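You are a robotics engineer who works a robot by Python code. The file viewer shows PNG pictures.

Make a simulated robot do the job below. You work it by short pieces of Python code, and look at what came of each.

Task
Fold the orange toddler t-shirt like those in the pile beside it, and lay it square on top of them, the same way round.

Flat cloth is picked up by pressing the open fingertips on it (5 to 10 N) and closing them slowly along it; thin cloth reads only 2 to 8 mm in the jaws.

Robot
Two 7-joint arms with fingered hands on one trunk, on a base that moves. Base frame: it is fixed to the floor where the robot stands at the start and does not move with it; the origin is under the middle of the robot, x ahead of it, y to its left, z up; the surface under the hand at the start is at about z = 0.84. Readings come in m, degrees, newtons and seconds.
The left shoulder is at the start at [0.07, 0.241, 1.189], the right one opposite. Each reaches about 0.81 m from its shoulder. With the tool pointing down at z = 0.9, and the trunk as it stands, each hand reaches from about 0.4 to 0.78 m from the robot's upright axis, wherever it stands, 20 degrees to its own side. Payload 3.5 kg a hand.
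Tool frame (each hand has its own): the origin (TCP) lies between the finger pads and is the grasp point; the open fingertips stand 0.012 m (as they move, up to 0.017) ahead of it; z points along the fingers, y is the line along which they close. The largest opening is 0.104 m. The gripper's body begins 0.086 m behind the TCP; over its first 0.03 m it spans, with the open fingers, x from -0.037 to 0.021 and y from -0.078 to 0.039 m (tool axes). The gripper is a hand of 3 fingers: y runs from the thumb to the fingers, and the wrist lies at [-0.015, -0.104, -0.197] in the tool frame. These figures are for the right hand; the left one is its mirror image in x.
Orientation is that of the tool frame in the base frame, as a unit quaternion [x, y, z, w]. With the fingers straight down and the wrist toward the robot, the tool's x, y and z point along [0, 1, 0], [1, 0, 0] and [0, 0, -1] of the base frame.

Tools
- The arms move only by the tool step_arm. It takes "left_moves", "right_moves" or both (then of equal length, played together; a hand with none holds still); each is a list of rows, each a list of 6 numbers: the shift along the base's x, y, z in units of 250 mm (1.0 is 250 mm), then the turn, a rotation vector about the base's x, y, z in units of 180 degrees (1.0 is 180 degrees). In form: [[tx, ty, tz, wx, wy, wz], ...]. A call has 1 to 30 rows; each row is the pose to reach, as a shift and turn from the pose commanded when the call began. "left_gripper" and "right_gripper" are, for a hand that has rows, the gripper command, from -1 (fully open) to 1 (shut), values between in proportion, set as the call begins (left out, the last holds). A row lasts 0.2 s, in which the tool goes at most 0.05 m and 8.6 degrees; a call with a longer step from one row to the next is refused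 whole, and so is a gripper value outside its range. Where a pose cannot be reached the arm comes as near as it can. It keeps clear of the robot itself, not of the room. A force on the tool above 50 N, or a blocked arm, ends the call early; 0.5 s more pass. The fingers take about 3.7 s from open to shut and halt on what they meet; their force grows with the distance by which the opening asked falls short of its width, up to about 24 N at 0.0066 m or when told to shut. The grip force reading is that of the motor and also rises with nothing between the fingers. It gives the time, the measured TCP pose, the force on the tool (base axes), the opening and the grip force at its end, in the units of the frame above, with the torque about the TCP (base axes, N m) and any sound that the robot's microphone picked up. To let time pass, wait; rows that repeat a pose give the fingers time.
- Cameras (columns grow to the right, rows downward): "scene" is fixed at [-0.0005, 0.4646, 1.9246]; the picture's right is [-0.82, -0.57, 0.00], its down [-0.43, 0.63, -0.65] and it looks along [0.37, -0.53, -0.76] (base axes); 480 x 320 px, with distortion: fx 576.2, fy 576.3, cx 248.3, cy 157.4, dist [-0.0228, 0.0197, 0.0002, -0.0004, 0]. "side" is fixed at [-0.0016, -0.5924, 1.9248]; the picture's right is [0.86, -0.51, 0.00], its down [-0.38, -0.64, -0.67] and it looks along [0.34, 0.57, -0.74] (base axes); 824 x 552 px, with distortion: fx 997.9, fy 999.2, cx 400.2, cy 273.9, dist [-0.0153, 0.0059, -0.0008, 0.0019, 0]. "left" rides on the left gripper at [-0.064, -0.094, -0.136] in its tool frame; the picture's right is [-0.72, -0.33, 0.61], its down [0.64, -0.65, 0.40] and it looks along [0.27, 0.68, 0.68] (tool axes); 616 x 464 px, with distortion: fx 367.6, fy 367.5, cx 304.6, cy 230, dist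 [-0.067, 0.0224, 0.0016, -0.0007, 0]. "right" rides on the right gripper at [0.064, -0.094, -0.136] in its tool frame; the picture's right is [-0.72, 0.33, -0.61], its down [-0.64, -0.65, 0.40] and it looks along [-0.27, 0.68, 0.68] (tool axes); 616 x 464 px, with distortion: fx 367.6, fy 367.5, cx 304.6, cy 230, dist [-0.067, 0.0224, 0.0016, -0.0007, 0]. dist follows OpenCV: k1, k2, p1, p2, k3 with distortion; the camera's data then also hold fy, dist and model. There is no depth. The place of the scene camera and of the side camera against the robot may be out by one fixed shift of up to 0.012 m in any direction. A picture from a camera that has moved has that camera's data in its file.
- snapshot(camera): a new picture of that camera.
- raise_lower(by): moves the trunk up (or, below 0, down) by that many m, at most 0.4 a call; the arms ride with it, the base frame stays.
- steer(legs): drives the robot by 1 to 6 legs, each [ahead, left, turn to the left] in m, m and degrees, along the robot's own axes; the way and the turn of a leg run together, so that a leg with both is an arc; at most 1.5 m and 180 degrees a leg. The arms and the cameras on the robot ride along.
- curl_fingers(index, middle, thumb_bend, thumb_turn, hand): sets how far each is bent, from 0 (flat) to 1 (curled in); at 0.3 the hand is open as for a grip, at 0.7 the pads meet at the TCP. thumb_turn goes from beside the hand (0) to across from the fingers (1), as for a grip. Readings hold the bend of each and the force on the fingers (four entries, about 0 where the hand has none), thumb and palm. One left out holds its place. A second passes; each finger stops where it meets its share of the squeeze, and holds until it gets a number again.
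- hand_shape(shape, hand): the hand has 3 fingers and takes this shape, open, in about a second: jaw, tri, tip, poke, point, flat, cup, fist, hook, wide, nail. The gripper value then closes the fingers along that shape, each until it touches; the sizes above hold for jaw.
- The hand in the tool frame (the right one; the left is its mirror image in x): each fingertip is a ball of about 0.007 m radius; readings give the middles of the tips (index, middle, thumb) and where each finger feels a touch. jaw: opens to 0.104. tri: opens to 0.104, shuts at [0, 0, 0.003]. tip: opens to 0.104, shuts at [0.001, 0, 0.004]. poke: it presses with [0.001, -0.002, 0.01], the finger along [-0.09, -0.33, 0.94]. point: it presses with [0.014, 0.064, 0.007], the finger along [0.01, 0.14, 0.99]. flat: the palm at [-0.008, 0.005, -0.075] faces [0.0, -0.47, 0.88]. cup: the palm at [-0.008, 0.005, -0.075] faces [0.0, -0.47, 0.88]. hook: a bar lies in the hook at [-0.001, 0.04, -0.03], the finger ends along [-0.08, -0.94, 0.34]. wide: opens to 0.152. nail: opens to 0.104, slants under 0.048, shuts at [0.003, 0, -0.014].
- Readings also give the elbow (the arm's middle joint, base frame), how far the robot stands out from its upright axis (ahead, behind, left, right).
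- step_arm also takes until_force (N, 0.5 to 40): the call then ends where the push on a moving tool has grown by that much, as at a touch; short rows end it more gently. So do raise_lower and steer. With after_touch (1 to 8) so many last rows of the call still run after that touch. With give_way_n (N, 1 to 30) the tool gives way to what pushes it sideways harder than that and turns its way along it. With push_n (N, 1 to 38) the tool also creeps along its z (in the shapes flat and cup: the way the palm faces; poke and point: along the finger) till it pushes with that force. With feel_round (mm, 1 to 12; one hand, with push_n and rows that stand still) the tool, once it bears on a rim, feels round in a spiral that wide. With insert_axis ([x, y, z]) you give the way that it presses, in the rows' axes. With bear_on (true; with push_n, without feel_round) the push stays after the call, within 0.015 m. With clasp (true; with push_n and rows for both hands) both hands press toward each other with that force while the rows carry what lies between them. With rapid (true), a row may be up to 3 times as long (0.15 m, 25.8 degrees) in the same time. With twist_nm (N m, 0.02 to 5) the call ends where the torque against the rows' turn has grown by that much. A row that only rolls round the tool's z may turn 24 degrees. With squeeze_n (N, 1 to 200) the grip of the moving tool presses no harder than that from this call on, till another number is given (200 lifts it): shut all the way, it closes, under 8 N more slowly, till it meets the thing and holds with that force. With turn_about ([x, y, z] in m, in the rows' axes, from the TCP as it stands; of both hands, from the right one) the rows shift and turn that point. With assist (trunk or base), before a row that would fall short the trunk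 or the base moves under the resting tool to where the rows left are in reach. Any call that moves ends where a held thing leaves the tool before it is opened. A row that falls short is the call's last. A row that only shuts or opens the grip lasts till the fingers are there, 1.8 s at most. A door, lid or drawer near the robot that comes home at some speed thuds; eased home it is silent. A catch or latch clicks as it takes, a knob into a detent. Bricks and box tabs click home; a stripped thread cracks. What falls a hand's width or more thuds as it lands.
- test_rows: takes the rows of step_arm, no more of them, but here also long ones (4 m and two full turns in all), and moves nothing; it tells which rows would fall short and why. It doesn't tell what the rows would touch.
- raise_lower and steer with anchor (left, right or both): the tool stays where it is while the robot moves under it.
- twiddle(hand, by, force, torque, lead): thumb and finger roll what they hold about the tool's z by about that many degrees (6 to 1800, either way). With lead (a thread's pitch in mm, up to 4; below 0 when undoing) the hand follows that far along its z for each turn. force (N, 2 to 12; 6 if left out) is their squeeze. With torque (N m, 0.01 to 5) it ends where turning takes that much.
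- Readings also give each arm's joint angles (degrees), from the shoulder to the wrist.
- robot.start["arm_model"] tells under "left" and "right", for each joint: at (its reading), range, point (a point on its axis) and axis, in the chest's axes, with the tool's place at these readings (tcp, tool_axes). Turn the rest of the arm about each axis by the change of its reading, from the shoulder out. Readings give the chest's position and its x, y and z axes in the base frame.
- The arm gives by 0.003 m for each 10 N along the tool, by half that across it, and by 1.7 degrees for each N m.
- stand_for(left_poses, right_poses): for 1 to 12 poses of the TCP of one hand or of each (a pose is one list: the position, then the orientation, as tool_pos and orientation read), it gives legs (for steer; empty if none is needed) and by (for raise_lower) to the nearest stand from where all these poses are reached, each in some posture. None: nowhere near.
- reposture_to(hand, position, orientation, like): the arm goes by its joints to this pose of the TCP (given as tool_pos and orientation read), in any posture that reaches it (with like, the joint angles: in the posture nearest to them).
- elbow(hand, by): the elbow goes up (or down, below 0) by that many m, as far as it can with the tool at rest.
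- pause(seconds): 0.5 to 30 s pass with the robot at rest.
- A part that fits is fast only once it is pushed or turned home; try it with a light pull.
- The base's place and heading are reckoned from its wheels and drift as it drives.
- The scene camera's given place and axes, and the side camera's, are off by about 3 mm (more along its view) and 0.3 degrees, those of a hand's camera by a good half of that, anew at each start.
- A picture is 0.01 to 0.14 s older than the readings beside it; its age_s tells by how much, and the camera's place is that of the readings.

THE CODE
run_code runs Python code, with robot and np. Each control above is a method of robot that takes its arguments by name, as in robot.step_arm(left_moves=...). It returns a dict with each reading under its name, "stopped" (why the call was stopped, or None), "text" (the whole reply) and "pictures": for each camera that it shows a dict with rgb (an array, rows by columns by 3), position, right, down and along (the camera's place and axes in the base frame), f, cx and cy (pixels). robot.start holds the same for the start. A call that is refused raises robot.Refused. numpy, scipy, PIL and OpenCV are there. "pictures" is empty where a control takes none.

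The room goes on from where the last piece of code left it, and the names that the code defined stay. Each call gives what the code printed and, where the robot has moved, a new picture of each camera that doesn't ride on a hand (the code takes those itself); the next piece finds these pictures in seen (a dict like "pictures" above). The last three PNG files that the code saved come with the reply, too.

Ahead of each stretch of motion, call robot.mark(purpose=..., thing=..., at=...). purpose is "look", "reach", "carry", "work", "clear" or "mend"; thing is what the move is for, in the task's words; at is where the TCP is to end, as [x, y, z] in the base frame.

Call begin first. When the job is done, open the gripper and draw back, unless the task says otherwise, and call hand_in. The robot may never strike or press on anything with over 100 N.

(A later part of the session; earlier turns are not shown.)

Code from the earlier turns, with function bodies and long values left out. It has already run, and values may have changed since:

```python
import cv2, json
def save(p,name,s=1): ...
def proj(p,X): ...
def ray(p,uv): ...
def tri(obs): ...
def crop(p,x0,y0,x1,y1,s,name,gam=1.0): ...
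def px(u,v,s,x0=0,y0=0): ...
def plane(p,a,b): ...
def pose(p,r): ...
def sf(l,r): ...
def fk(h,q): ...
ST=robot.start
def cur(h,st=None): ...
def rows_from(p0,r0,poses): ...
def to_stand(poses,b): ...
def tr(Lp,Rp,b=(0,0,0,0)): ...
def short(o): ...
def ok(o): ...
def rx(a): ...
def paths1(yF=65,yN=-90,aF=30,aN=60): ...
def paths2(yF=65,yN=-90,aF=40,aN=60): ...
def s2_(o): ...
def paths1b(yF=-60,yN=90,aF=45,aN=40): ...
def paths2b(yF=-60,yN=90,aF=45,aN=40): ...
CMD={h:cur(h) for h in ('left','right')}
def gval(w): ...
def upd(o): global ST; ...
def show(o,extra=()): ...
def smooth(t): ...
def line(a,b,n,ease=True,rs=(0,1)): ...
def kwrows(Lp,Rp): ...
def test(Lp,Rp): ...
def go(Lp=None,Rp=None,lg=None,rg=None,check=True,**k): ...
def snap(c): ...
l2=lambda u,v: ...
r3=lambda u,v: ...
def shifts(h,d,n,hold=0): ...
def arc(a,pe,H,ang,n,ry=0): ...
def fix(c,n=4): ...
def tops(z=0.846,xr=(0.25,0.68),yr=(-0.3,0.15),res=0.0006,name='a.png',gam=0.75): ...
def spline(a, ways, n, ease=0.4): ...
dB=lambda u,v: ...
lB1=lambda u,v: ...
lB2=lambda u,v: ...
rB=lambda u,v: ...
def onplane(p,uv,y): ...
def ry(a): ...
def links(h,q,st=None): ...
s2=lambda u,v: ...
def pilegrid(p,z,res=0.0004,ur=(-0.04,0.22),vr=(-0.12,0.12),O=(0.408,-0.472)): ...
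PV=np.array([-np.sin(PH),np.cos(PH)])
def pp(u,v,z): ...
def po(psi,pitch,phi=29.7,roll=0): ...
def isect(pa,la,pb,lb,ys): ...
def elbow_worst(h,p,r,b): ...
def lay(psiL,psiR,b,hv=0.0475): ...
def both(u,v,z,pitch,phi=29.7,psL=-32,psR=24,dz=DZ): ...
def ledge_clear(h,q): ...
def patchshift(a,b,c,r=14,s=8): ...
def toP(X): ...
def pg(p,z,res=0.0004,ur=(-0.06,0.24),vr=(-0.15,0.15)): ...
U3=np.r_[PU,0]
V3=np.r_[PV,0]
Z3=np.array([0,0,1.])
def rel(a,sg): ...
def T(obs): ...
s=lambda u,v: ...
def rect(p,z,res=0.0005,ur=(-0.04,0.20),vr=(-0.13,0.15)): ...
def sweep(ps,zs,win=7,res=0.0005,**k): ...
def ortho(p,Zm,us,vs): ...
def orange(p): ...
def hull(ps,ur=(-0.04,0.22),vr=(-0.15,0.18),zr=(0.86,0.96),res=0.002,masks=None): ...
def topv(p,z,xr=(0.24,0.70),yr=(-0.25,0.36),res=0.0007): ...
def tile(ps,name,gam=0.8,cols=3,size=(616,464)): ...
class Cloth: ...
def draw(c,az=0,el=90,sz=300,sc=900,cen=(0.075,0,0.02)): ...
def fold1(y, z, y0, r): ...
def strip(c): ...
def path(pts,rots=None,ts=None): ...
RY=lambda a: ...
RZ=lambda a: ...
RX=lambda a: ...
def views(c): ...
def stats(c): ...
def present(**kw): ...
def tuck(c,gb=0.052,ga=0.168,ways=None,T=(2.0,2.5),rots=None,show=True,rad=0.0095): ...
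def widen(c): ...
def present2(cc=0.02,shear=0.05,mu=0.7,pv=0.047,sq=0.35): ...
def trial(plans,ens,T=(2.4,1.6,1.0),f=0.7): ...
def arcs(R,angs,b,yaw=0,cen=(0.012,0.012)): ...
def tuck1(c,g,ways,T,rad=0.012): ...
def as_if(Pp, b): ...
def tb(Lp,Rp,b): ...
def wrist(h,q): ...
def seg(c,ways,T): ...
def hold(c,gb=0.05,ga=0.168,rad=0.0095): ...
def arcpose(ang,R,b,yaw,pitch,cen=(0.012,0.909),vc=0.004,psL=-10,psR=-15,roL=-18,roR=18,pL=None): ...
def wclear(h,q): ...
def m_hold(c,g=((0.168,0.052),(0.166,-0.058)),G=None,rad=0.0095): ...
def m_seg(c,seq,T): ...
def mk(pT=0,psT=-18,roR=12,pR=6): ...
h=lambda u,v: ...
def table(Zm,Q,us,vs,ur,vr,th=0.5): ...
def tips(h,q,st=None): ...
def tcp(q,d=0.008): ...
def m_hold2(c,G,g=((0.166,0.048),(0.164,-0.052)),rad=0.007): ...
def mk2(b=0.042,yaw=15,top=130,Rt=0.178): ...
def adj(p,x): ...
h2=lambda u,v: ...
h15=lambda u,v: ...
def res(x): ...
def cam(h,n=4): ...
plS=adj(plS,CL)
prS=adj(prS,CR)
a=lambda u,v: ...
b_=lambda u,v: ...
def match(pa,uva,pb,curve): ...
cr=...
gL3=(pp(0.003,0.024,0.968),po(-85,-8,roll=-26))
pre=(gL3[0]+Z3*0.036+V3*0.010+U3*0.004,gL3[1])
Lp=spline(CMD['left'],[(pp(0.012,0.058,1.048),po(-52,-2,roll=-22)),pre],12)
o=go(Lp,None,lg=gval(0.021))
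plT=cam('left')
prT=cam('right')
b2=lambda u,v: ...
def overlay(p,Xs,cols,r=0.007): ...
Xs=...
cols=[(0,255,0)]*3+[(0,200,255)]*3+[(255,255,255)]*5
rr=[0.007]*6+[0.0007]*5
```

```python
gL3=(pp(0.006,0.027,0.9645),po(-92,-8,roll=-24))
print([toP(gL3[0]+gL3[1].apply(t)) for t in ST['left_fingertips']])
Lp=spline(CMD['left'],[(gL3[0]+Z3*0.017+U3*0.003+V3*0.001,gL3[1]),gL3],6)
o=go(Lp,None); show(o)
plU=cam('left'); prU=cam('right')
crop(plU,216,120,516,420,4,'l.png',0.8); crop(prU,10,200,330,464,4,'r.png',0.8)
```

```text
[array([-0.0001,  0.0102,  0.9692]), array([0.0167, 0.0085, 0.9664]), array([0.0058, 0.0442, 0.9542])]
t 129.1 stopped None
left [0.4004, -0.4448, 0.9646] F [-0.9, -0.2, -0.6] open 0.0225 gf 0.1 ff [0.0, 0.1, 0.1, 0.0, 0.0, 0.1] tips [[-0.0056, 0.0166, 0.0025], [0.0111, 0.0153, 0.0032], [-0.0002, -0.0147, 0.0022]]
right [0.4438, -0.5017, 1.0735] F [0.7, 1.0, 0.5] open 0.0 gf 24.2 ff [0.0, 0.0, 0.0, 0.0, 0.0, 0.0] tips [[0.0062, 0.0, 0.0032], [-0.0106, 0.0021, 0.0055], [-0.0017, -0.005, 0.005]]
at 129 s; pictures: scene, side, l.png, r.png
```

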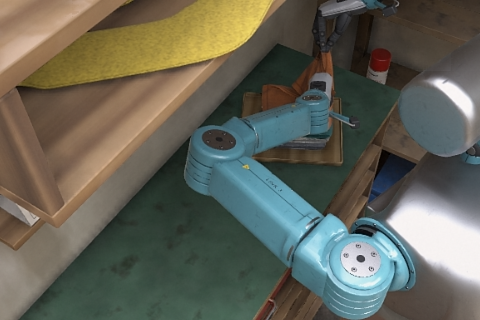

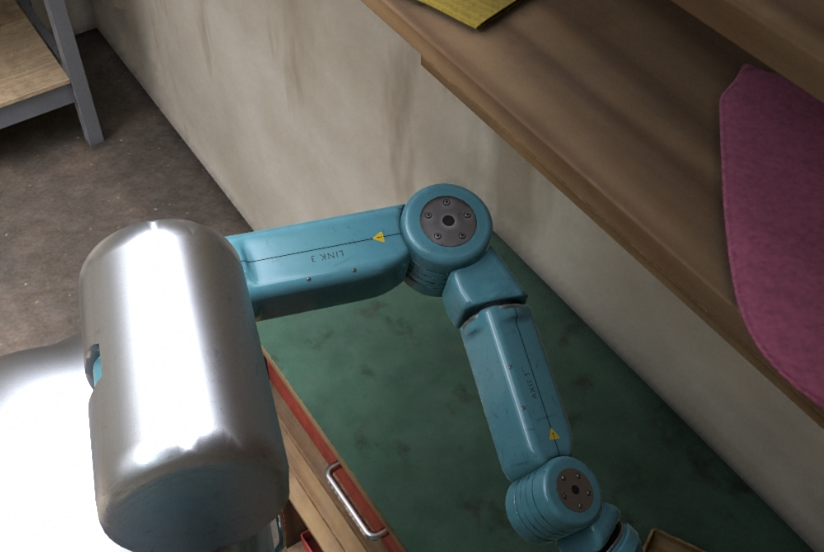

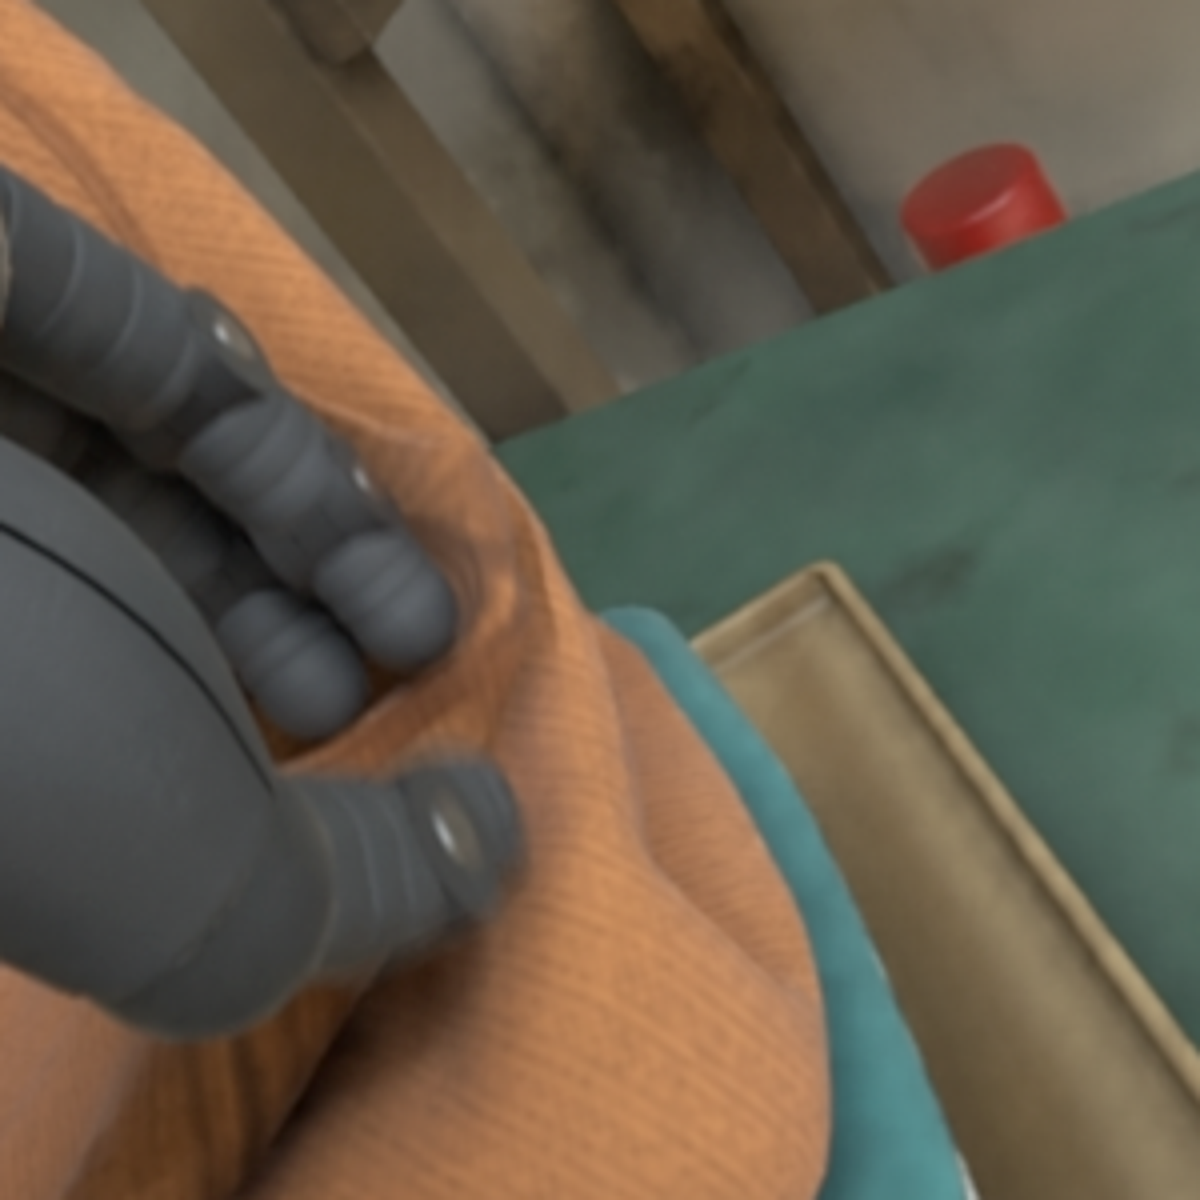

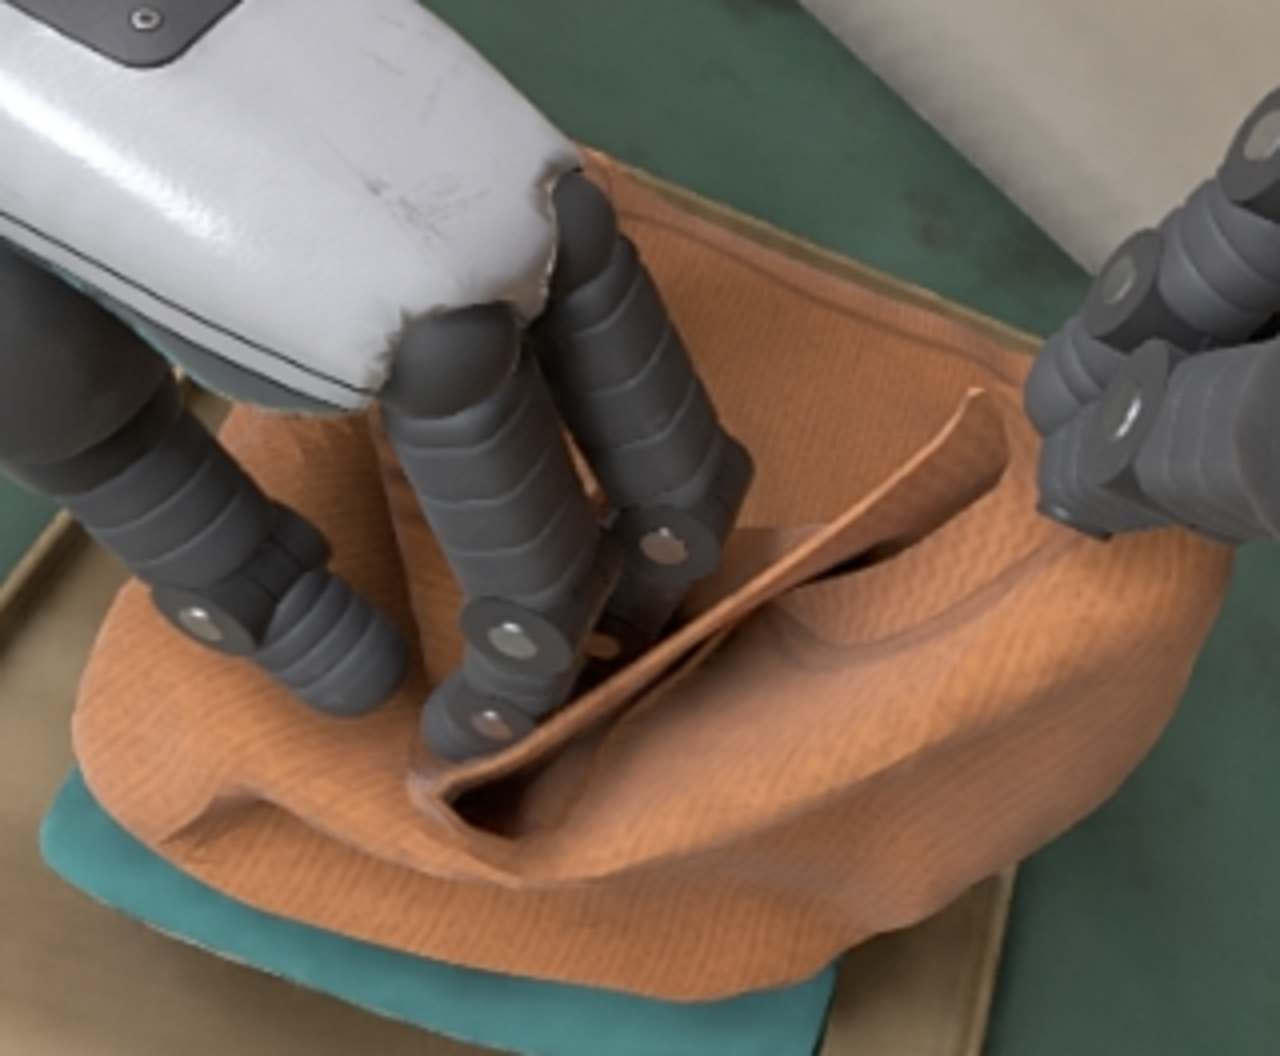

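```python
plU=cam('left',6); prU=cam('right',6); o=upd(robot.snapshot(camera='left')) if False else ST
a3=lambda u,v: px(u,v,4,216,120); b3=lambda u,v: px(u,v,4,10,200)
print('tip',T([(plU,a3(493,455)),(prU,b3(443,790))]),'seam',T([(plU,a3(503,552)),(prU,b3(418,775))]))
print(tips('left',cur('left')),toP(plU['position']))
for uv in [(470,640),(400,690),(330,740)]:
    d=ray(plU,[a3(*uv)])[0]; o_=plU['position']
    print(uv,[toP(o_+d*((v-toP(o_)[1])/(d[:2]@PV))) for v in (0.012,0.017,0.022)])
crop(plU,270,215,370,345,9,'l.png',0.7); crop(prU,70,330,180,430,10,'r.png',0.7)
```

```text
tip (array([-0.0184,  0.0139,  0.981 ]), array([0.0032, 0.0032])) seam (array([-0.0133,  0.0183,  0.9714]), array([0.0024, 0.0024]))
[array([0.0014, 0.0114, 0.9699]), array([0.0178, 0.0118, 0.9666]), array([0.006 , 0.0399, 0.9566])] [-0.0436  0.1732  1.0563]
(470, 640) [array([-0.0038,  0.012 ,  0.9591]), array([-0.005 ,  0.017 ,  0.9621]), array([-0.0063,  0.022 ,  0.9651])]
(400, 690) [array([0.0078, 0.012 , 0.9586]), array([0.0062, 0.017 , 0.9617]), array([0.0046, 0.022 , 0.9647])]
(330, 740) [array([0.0196, 0.012 , 0.9582]), array([0.0177, 0.017 , 0.9612]), array([0.0157, 0.022 , 0.9643])]
at 130 s; pictures: l.png, r.png
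```

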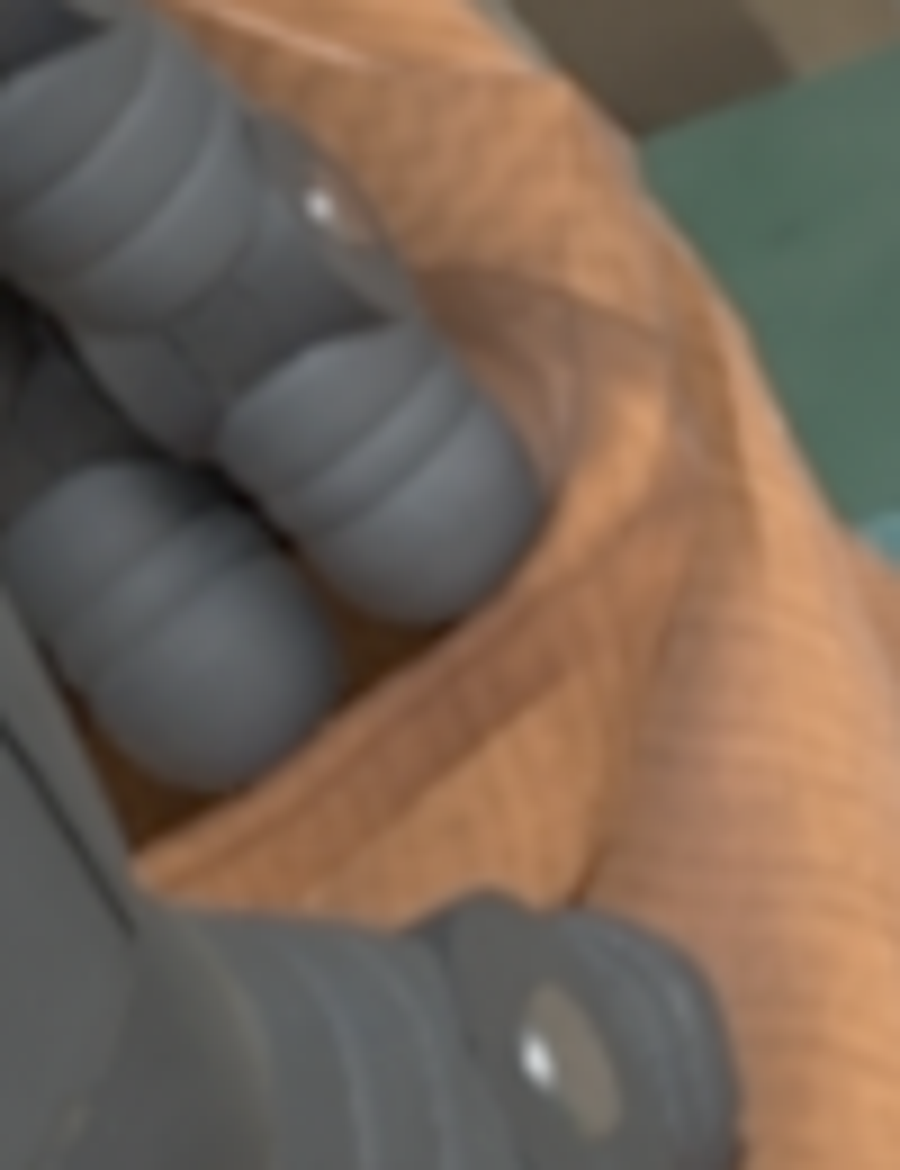

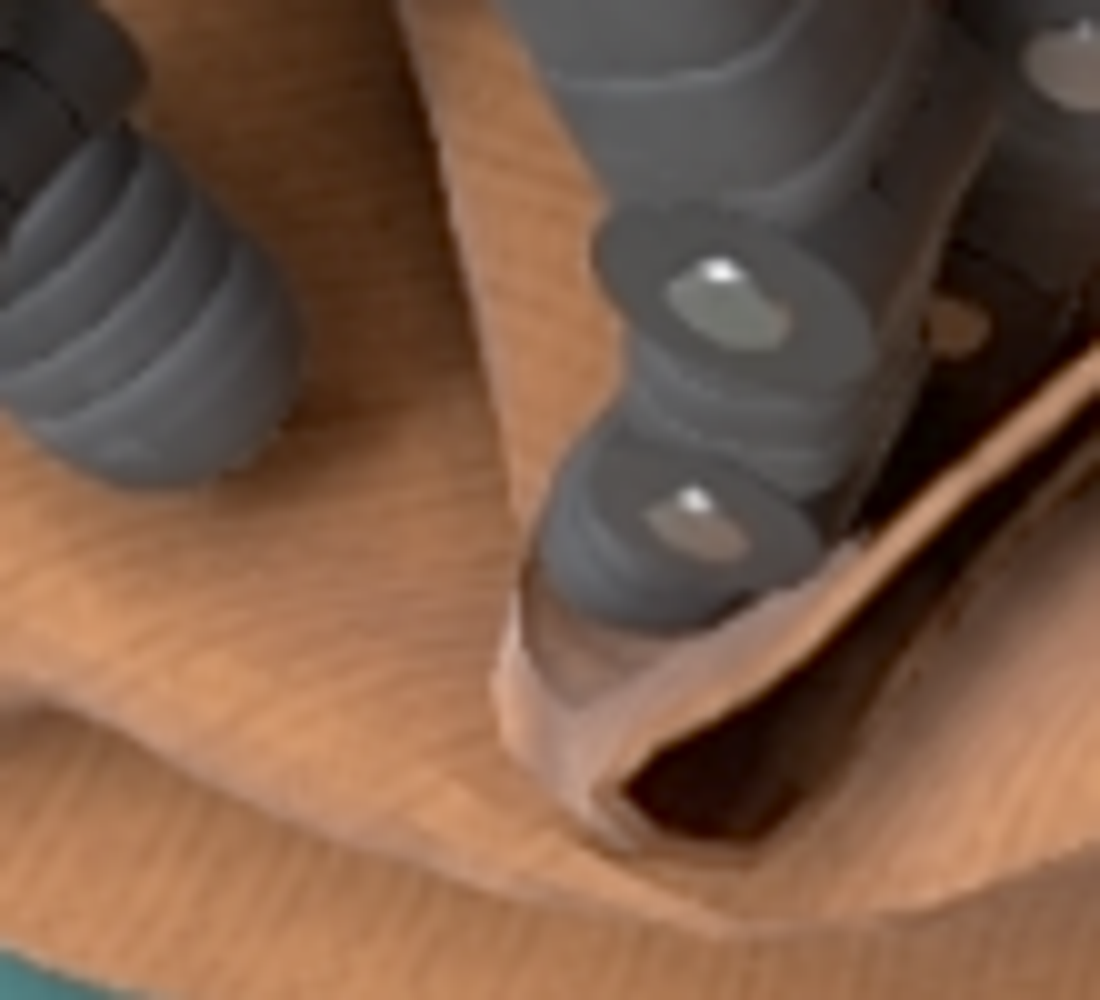

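```python
def at_index(X,r,y): return (X-r.apply([-0.006,y,0.004]),r)
r1_=po(-100,-3,roll=-18); r2_=po(-104,0,roll=-14)
w1=at_index(pp(0.004,0.006,0.981),r1_,0.023); w2=at_index(pp(0.006,-0.003,0.977),r2_,0.028); w3=at_index(pp(0.006,-0.003,0.962),r2_,0.028)
for w in (w1,w2,w3): print(toP(w[0]),[toP(w[0]+w[1].apply(t)) for t in [[-0.006,0.028,0.004],[0.011,0.028,0.004],[0,-0.029,0.003]]])
Lp=line(CMD['left'],w1,2)+line(w1,w2,2)+line(w2,w3,3)
o=go(Lp,None,lg=gval(0.042)); show(o)
plV=cam('left'); prV=cam('right')
crop(plV,216,120,516,420,4,'l.png',0.8); crop(prV,10,200,330,464,4,'r.png',0.8)
```

```text
[0.0137 0.0278 0.9776] [array([0.0032, 0.0013, 0.9826]), array([ 0.02  , -0.0015,  0.9826]), array([0.0182, 0.054 , 0.9657])]
[0.0186 0.0229 0.9747] [array([ 0.006, -0.003,  0.977]), array([ 0.0225, -0.007 ,  0.978 ]), array([0.0256, 0.0495, 0.9649])]
[0.0186 0.0229 0.9597] [array([ 0.006, -0.003,  0.962]), array([ 0.0225, -0.007 ,  0.963 ]), array([0.0256, 0.0495, 0.9499])]
t 131.4 stopped None
left [0.4137, -0.4424, 0.9598] F [-0.9, -0.6, -0.3] open 0.0415 gf 0.0 ff [0.0, 0.1, 0.0, 0.0, 0.1, 0.1] tips [[-0.0059, 0.0272, 0.0034], [0.0111, 0.0289, 0.0046], [-0.0002, -0.0292, 0.0026]]
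right [0.4439, -0.5017, 1.0736] F [0.4, 0.5, 0.3] open 0.0 gf 24.3 ff [0.0, 0.0, 0.0, 0.0, 0.0, 0.1] tips [[0.0062, 0.0, 0.0032], [-0.0106, 0.0021, 0.0055], [-0.0017, -0.005, 0.005]]
at 131 s; pictures: scene, side, l.png, r.png
```

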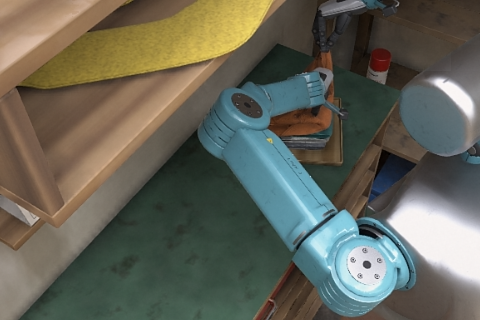

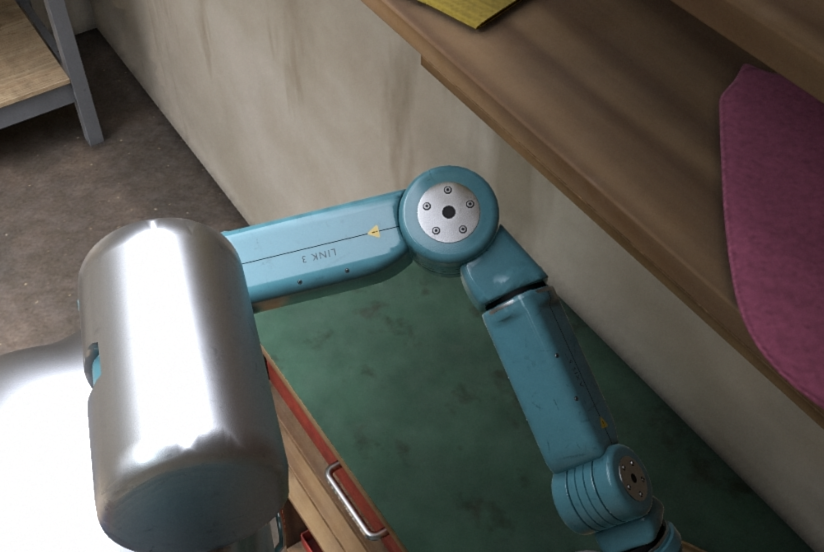

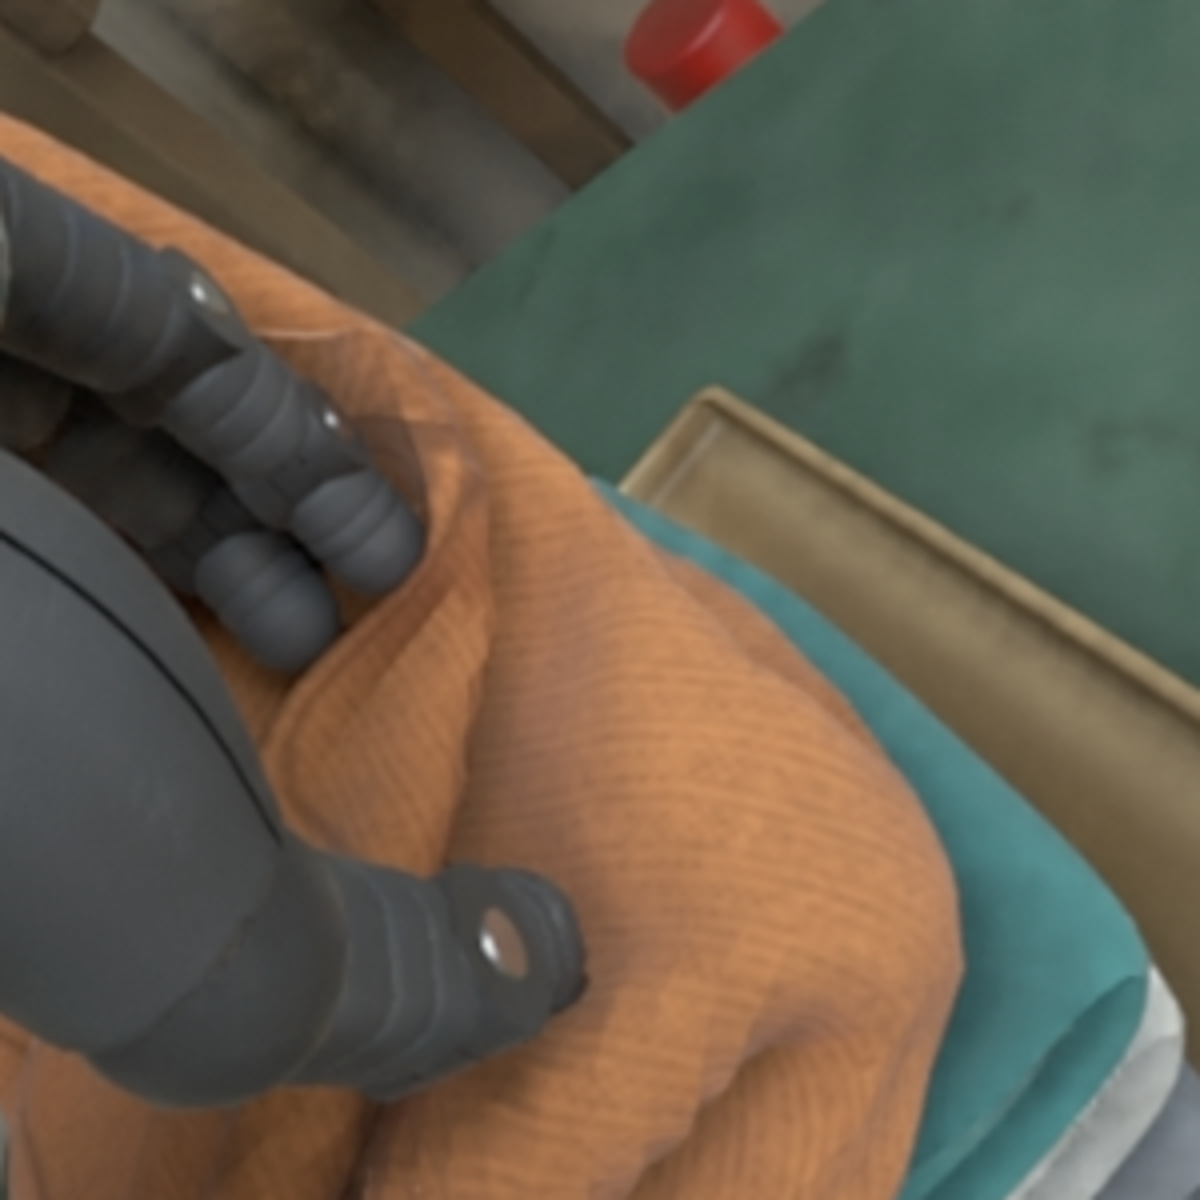

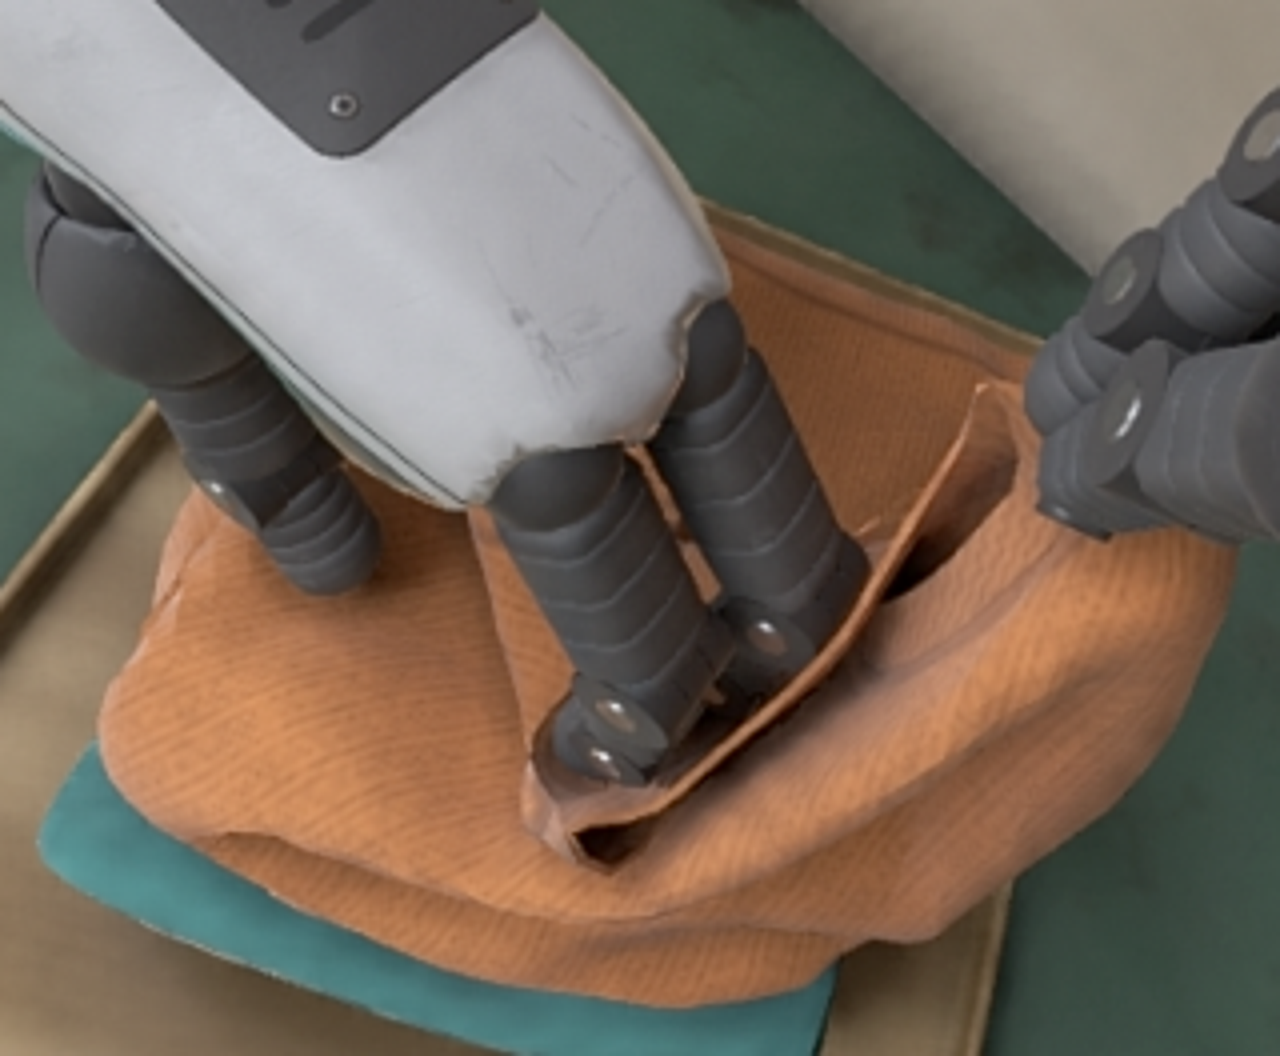

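```python
r4=po(-100,0,roll=-32); w4=at_index(pp(0.005,0.003,0.9595),r4,0.014)
print(toP(w4[0]),[toP(w4[0]+w4[1].apply(t)) for t in [[-0.006,0.014,0.004],[0.011,0.014,0.004],[0,-0.015,0.003]]])
o=go(line(CMD['left'],w4,6),None,lg=gval(0.0145)); show(o)
plW=cam('left'); prW=cam('right')
crop(plW,250,190,410,370,6,'l.png',0.7); crop(prW,50,300,230,450,6,'r.png',0.7)
```

```text
[0.0133 0.0159 0.9561] [array([0.005 , 0.003 , 0.9595]), array([0.0217, 0.0005, 0.9611]), array([0.0159, 0.0269, 0.9458])]
t 133.2 stopped None
left [0.4125, -0.4508, 0.9563] F [-1.1, 0.3, -0.7] open 0.012 gf 0.0 ff [0.0, 0.1, 0.0, 0.0, 0.0, 0.0] tips [[-0.0063, 0.0147, 0.0036], [0.0113, 0.0139, 0.0044], [0.0003, -0.0141, 0.0029]]
right [0.4438, -0.5018, 1.0735] F [0.3, 0.8, 0.5] open 0.0 gf 23.9 ff [0.0, 0.0, 0.0, 0.1, 0.0, 0.1] tips [[0.0062, 0.0, 0.0032], [-0.0106, 0.0021, 0.0055], [-0.0017, -0.005, 0.005]]
at 133 s; pictures: scene, side, l.png, r.png
```

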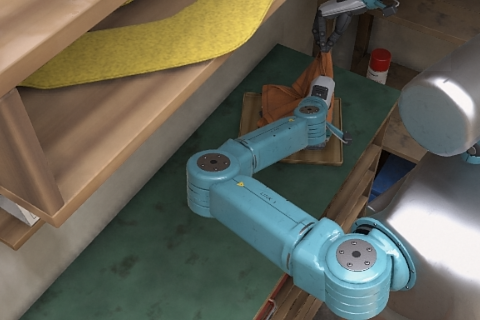

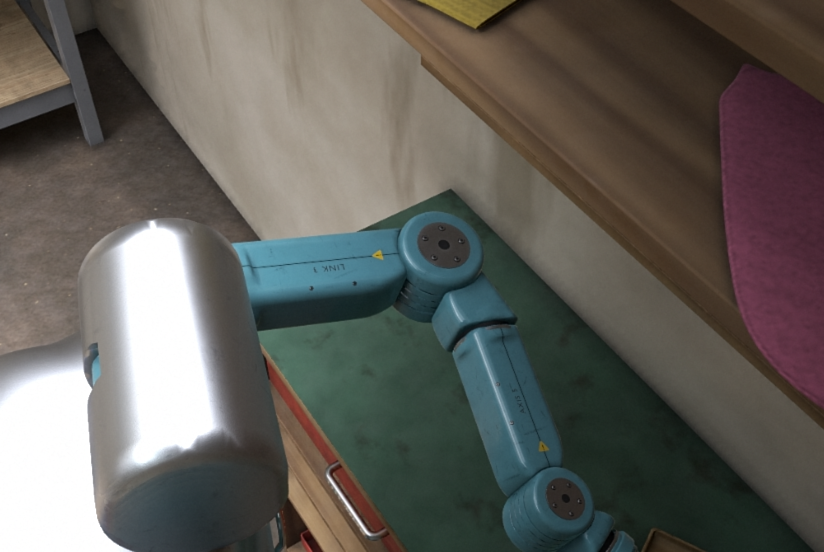

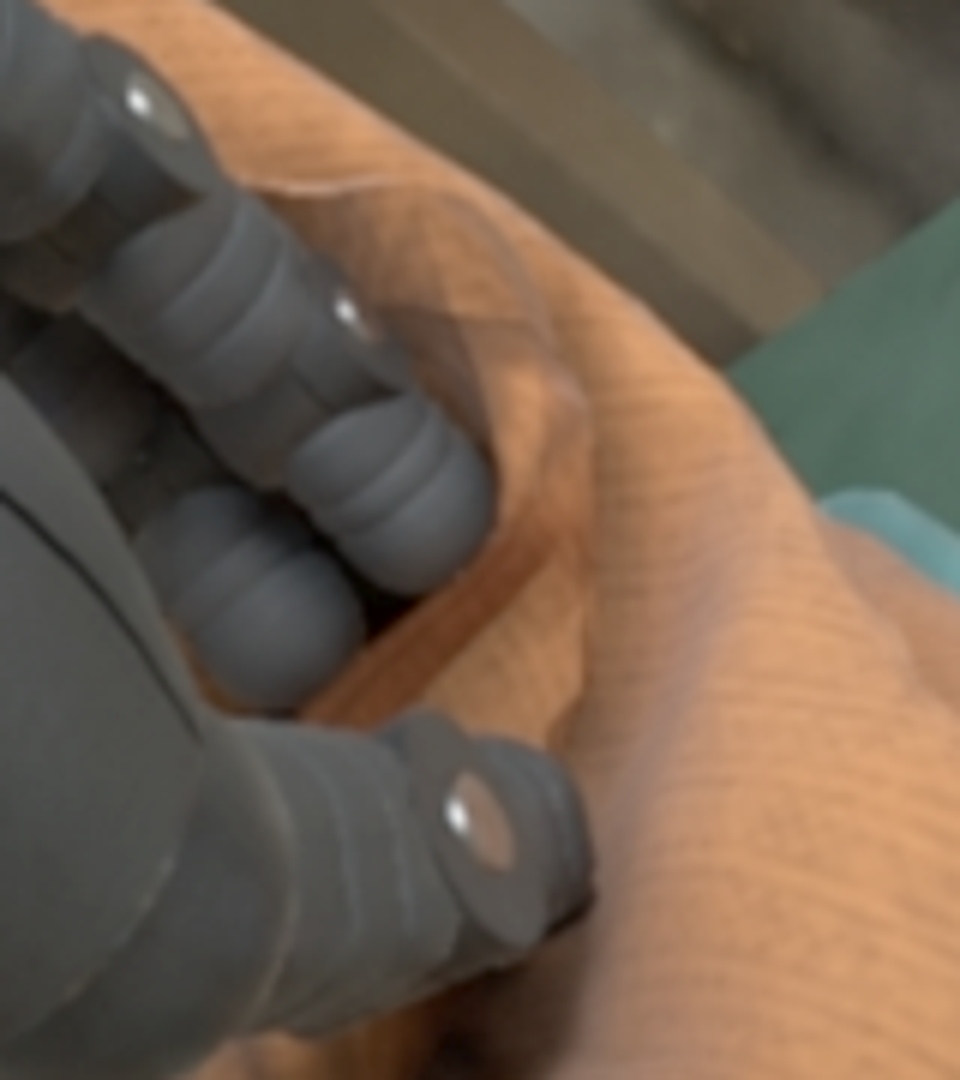

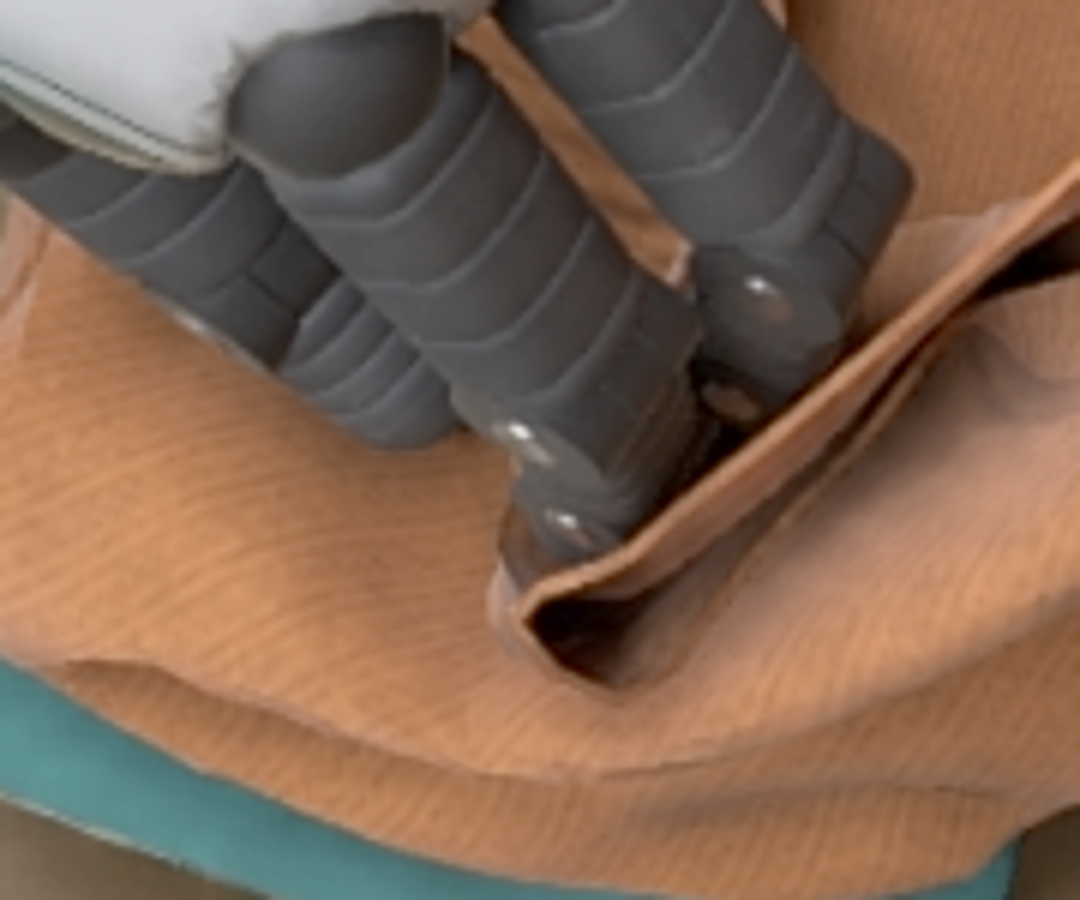

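```python
d=CMD['left'][1].apply([0,0.001,0.003])
o=go(shifts('left',d,2,3),None,lg=1); show(o)
plX=cam('left'); prX=cam('right')
crop(plX,250,190,410,370,6,'l.png',0.7); crop(prX,50,300,230,450,6,'r.png',0.7)
```

```text
t 134.7 stopped None
left [0.4131, -0.4532, 0.9543] F [-0.7, 0.2, -0.1] open 0.0 gf 24.5 ff [0.1, 0.1, 0.0, 0.1, 0.0, 0.1] tips [[-0.007, 0.0039, 0.0037], [0.0093, 0.0034, 0.0053], [0.001, -0.007, 0.0048]]
right [0.4438, -0.5017, 1.0733] F [0.5, 0.6, 0.1] open 0.0 gf 23.9 ff [0.0, 0.0, 0.0, 0.1, 0.1, 0.0] tips [[0.0062, 0.0, 0.0032], [-0.0106, 0.0021, 0.0055], [-0.0017, -0.005, 0.005]]
at 135 s; pictures: scene, side, l.png, r.png
```

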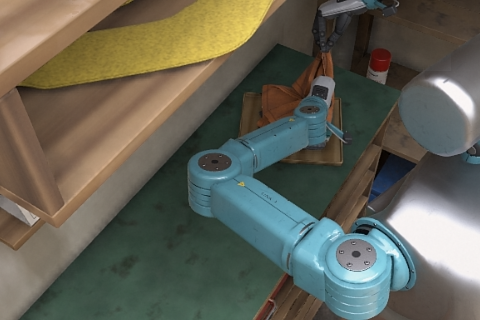

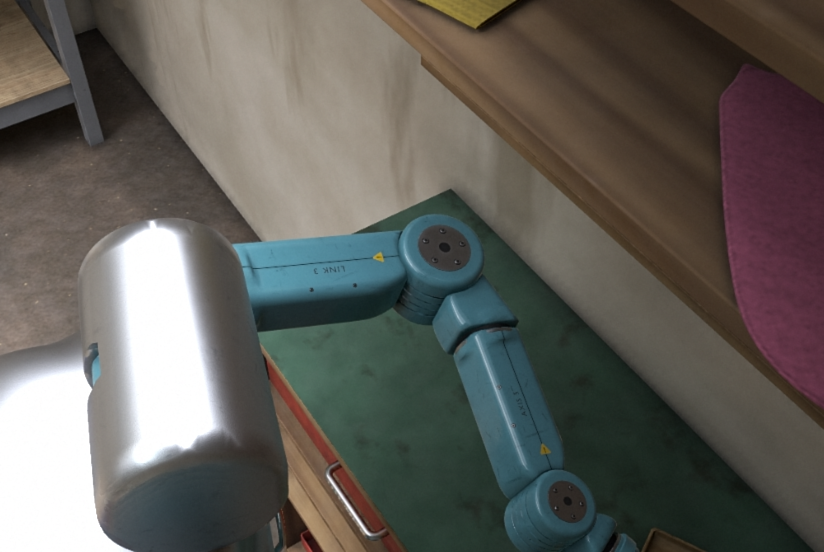

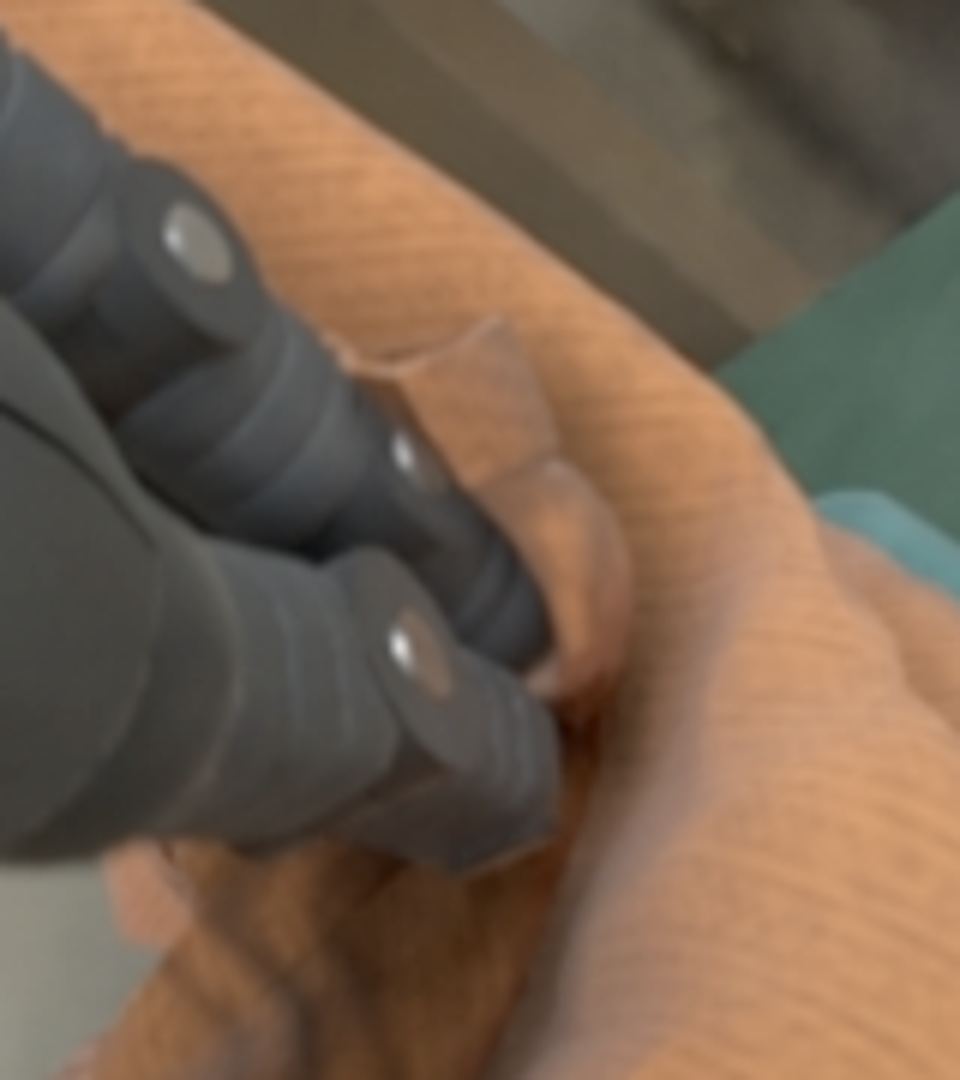

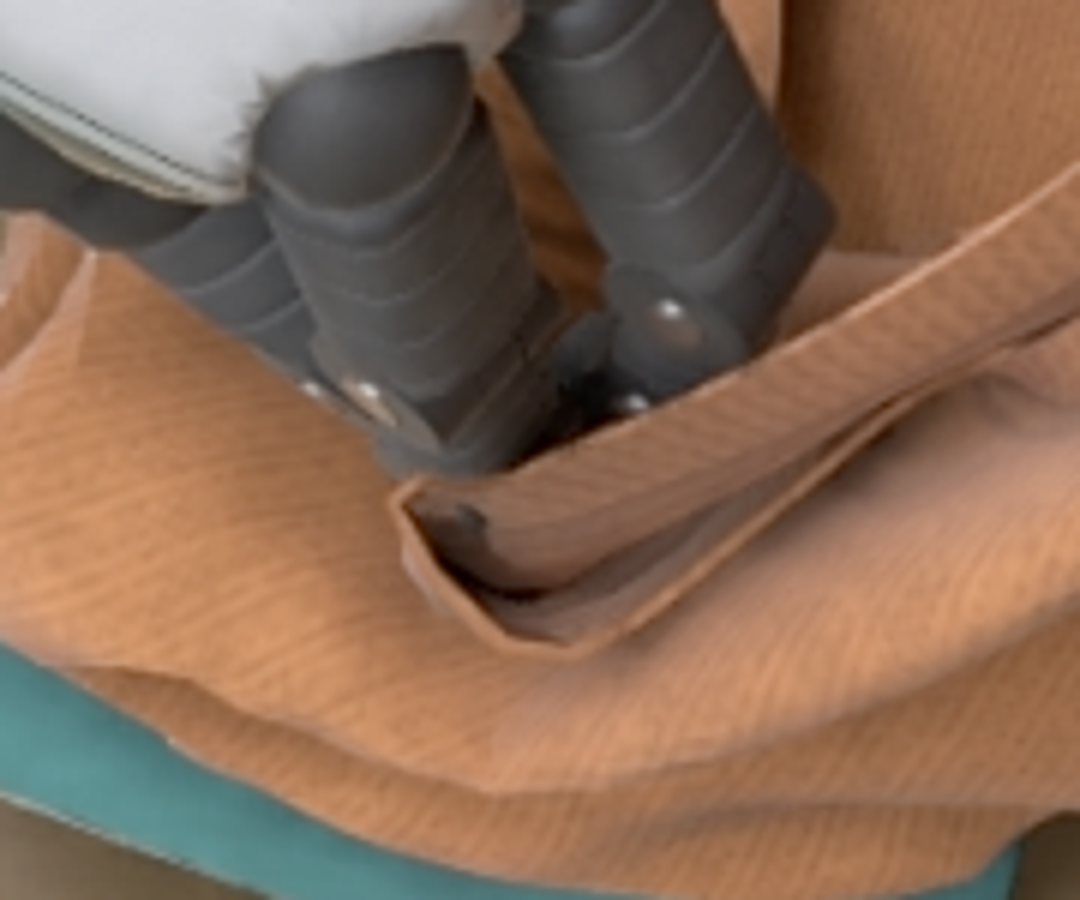

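```python
tgt=(pp(0.017,0.064,1.060),po(-28,3,roll=-18))
Lp=spline(CMD['left'],[(pp(0.018,0.034,0.992),po(-80,0,roll=-28)),(pp(0.018,0.055,1.032),po(-52,2,roll=-22)),tgt],14)
robot.mark(purpose='mend',thing='left shoulder of the orange t-shirt',at=[float(x) for x in tgt[0]])
o=go(Lp,None); show(o)
plY=cam('left'); prY=cam('right'); SY=fix('scene',6)
crop(plY,216,100,616,464,3,'l.png',0.8); crop(prY,0,140,400,464,3,'r.png',0.8)
```

```text
t 138.3 stopped None
left [0.391, -0.4075, 1.0598] F [-0.3, -0.4, -1.0] open 0.0 gf 24.4 ff [0.0, 0.0, 0.1, 0.1, 0.0, 0.0] tips [[-0.0049, -0.0014, 0.0026], [0.007, 0.0032, 0.0049], [0.0023, -0.0057, 0.0037]]
right [0.4438, -0.5017, 1.0735] F [0.1, 0.8, 0.4] open 0.0 gf 23.8 ff [0.1, 0.1, 0.0, 0.0, 0.0, 0.1] tips [[0.0062, 0.0, 0.0032], [-0.0106, 0.0021, 0.0055], [-0.0017, -0.005, 0.005]]
at 139 s; pictures: scene, side, l.png, r.png
```

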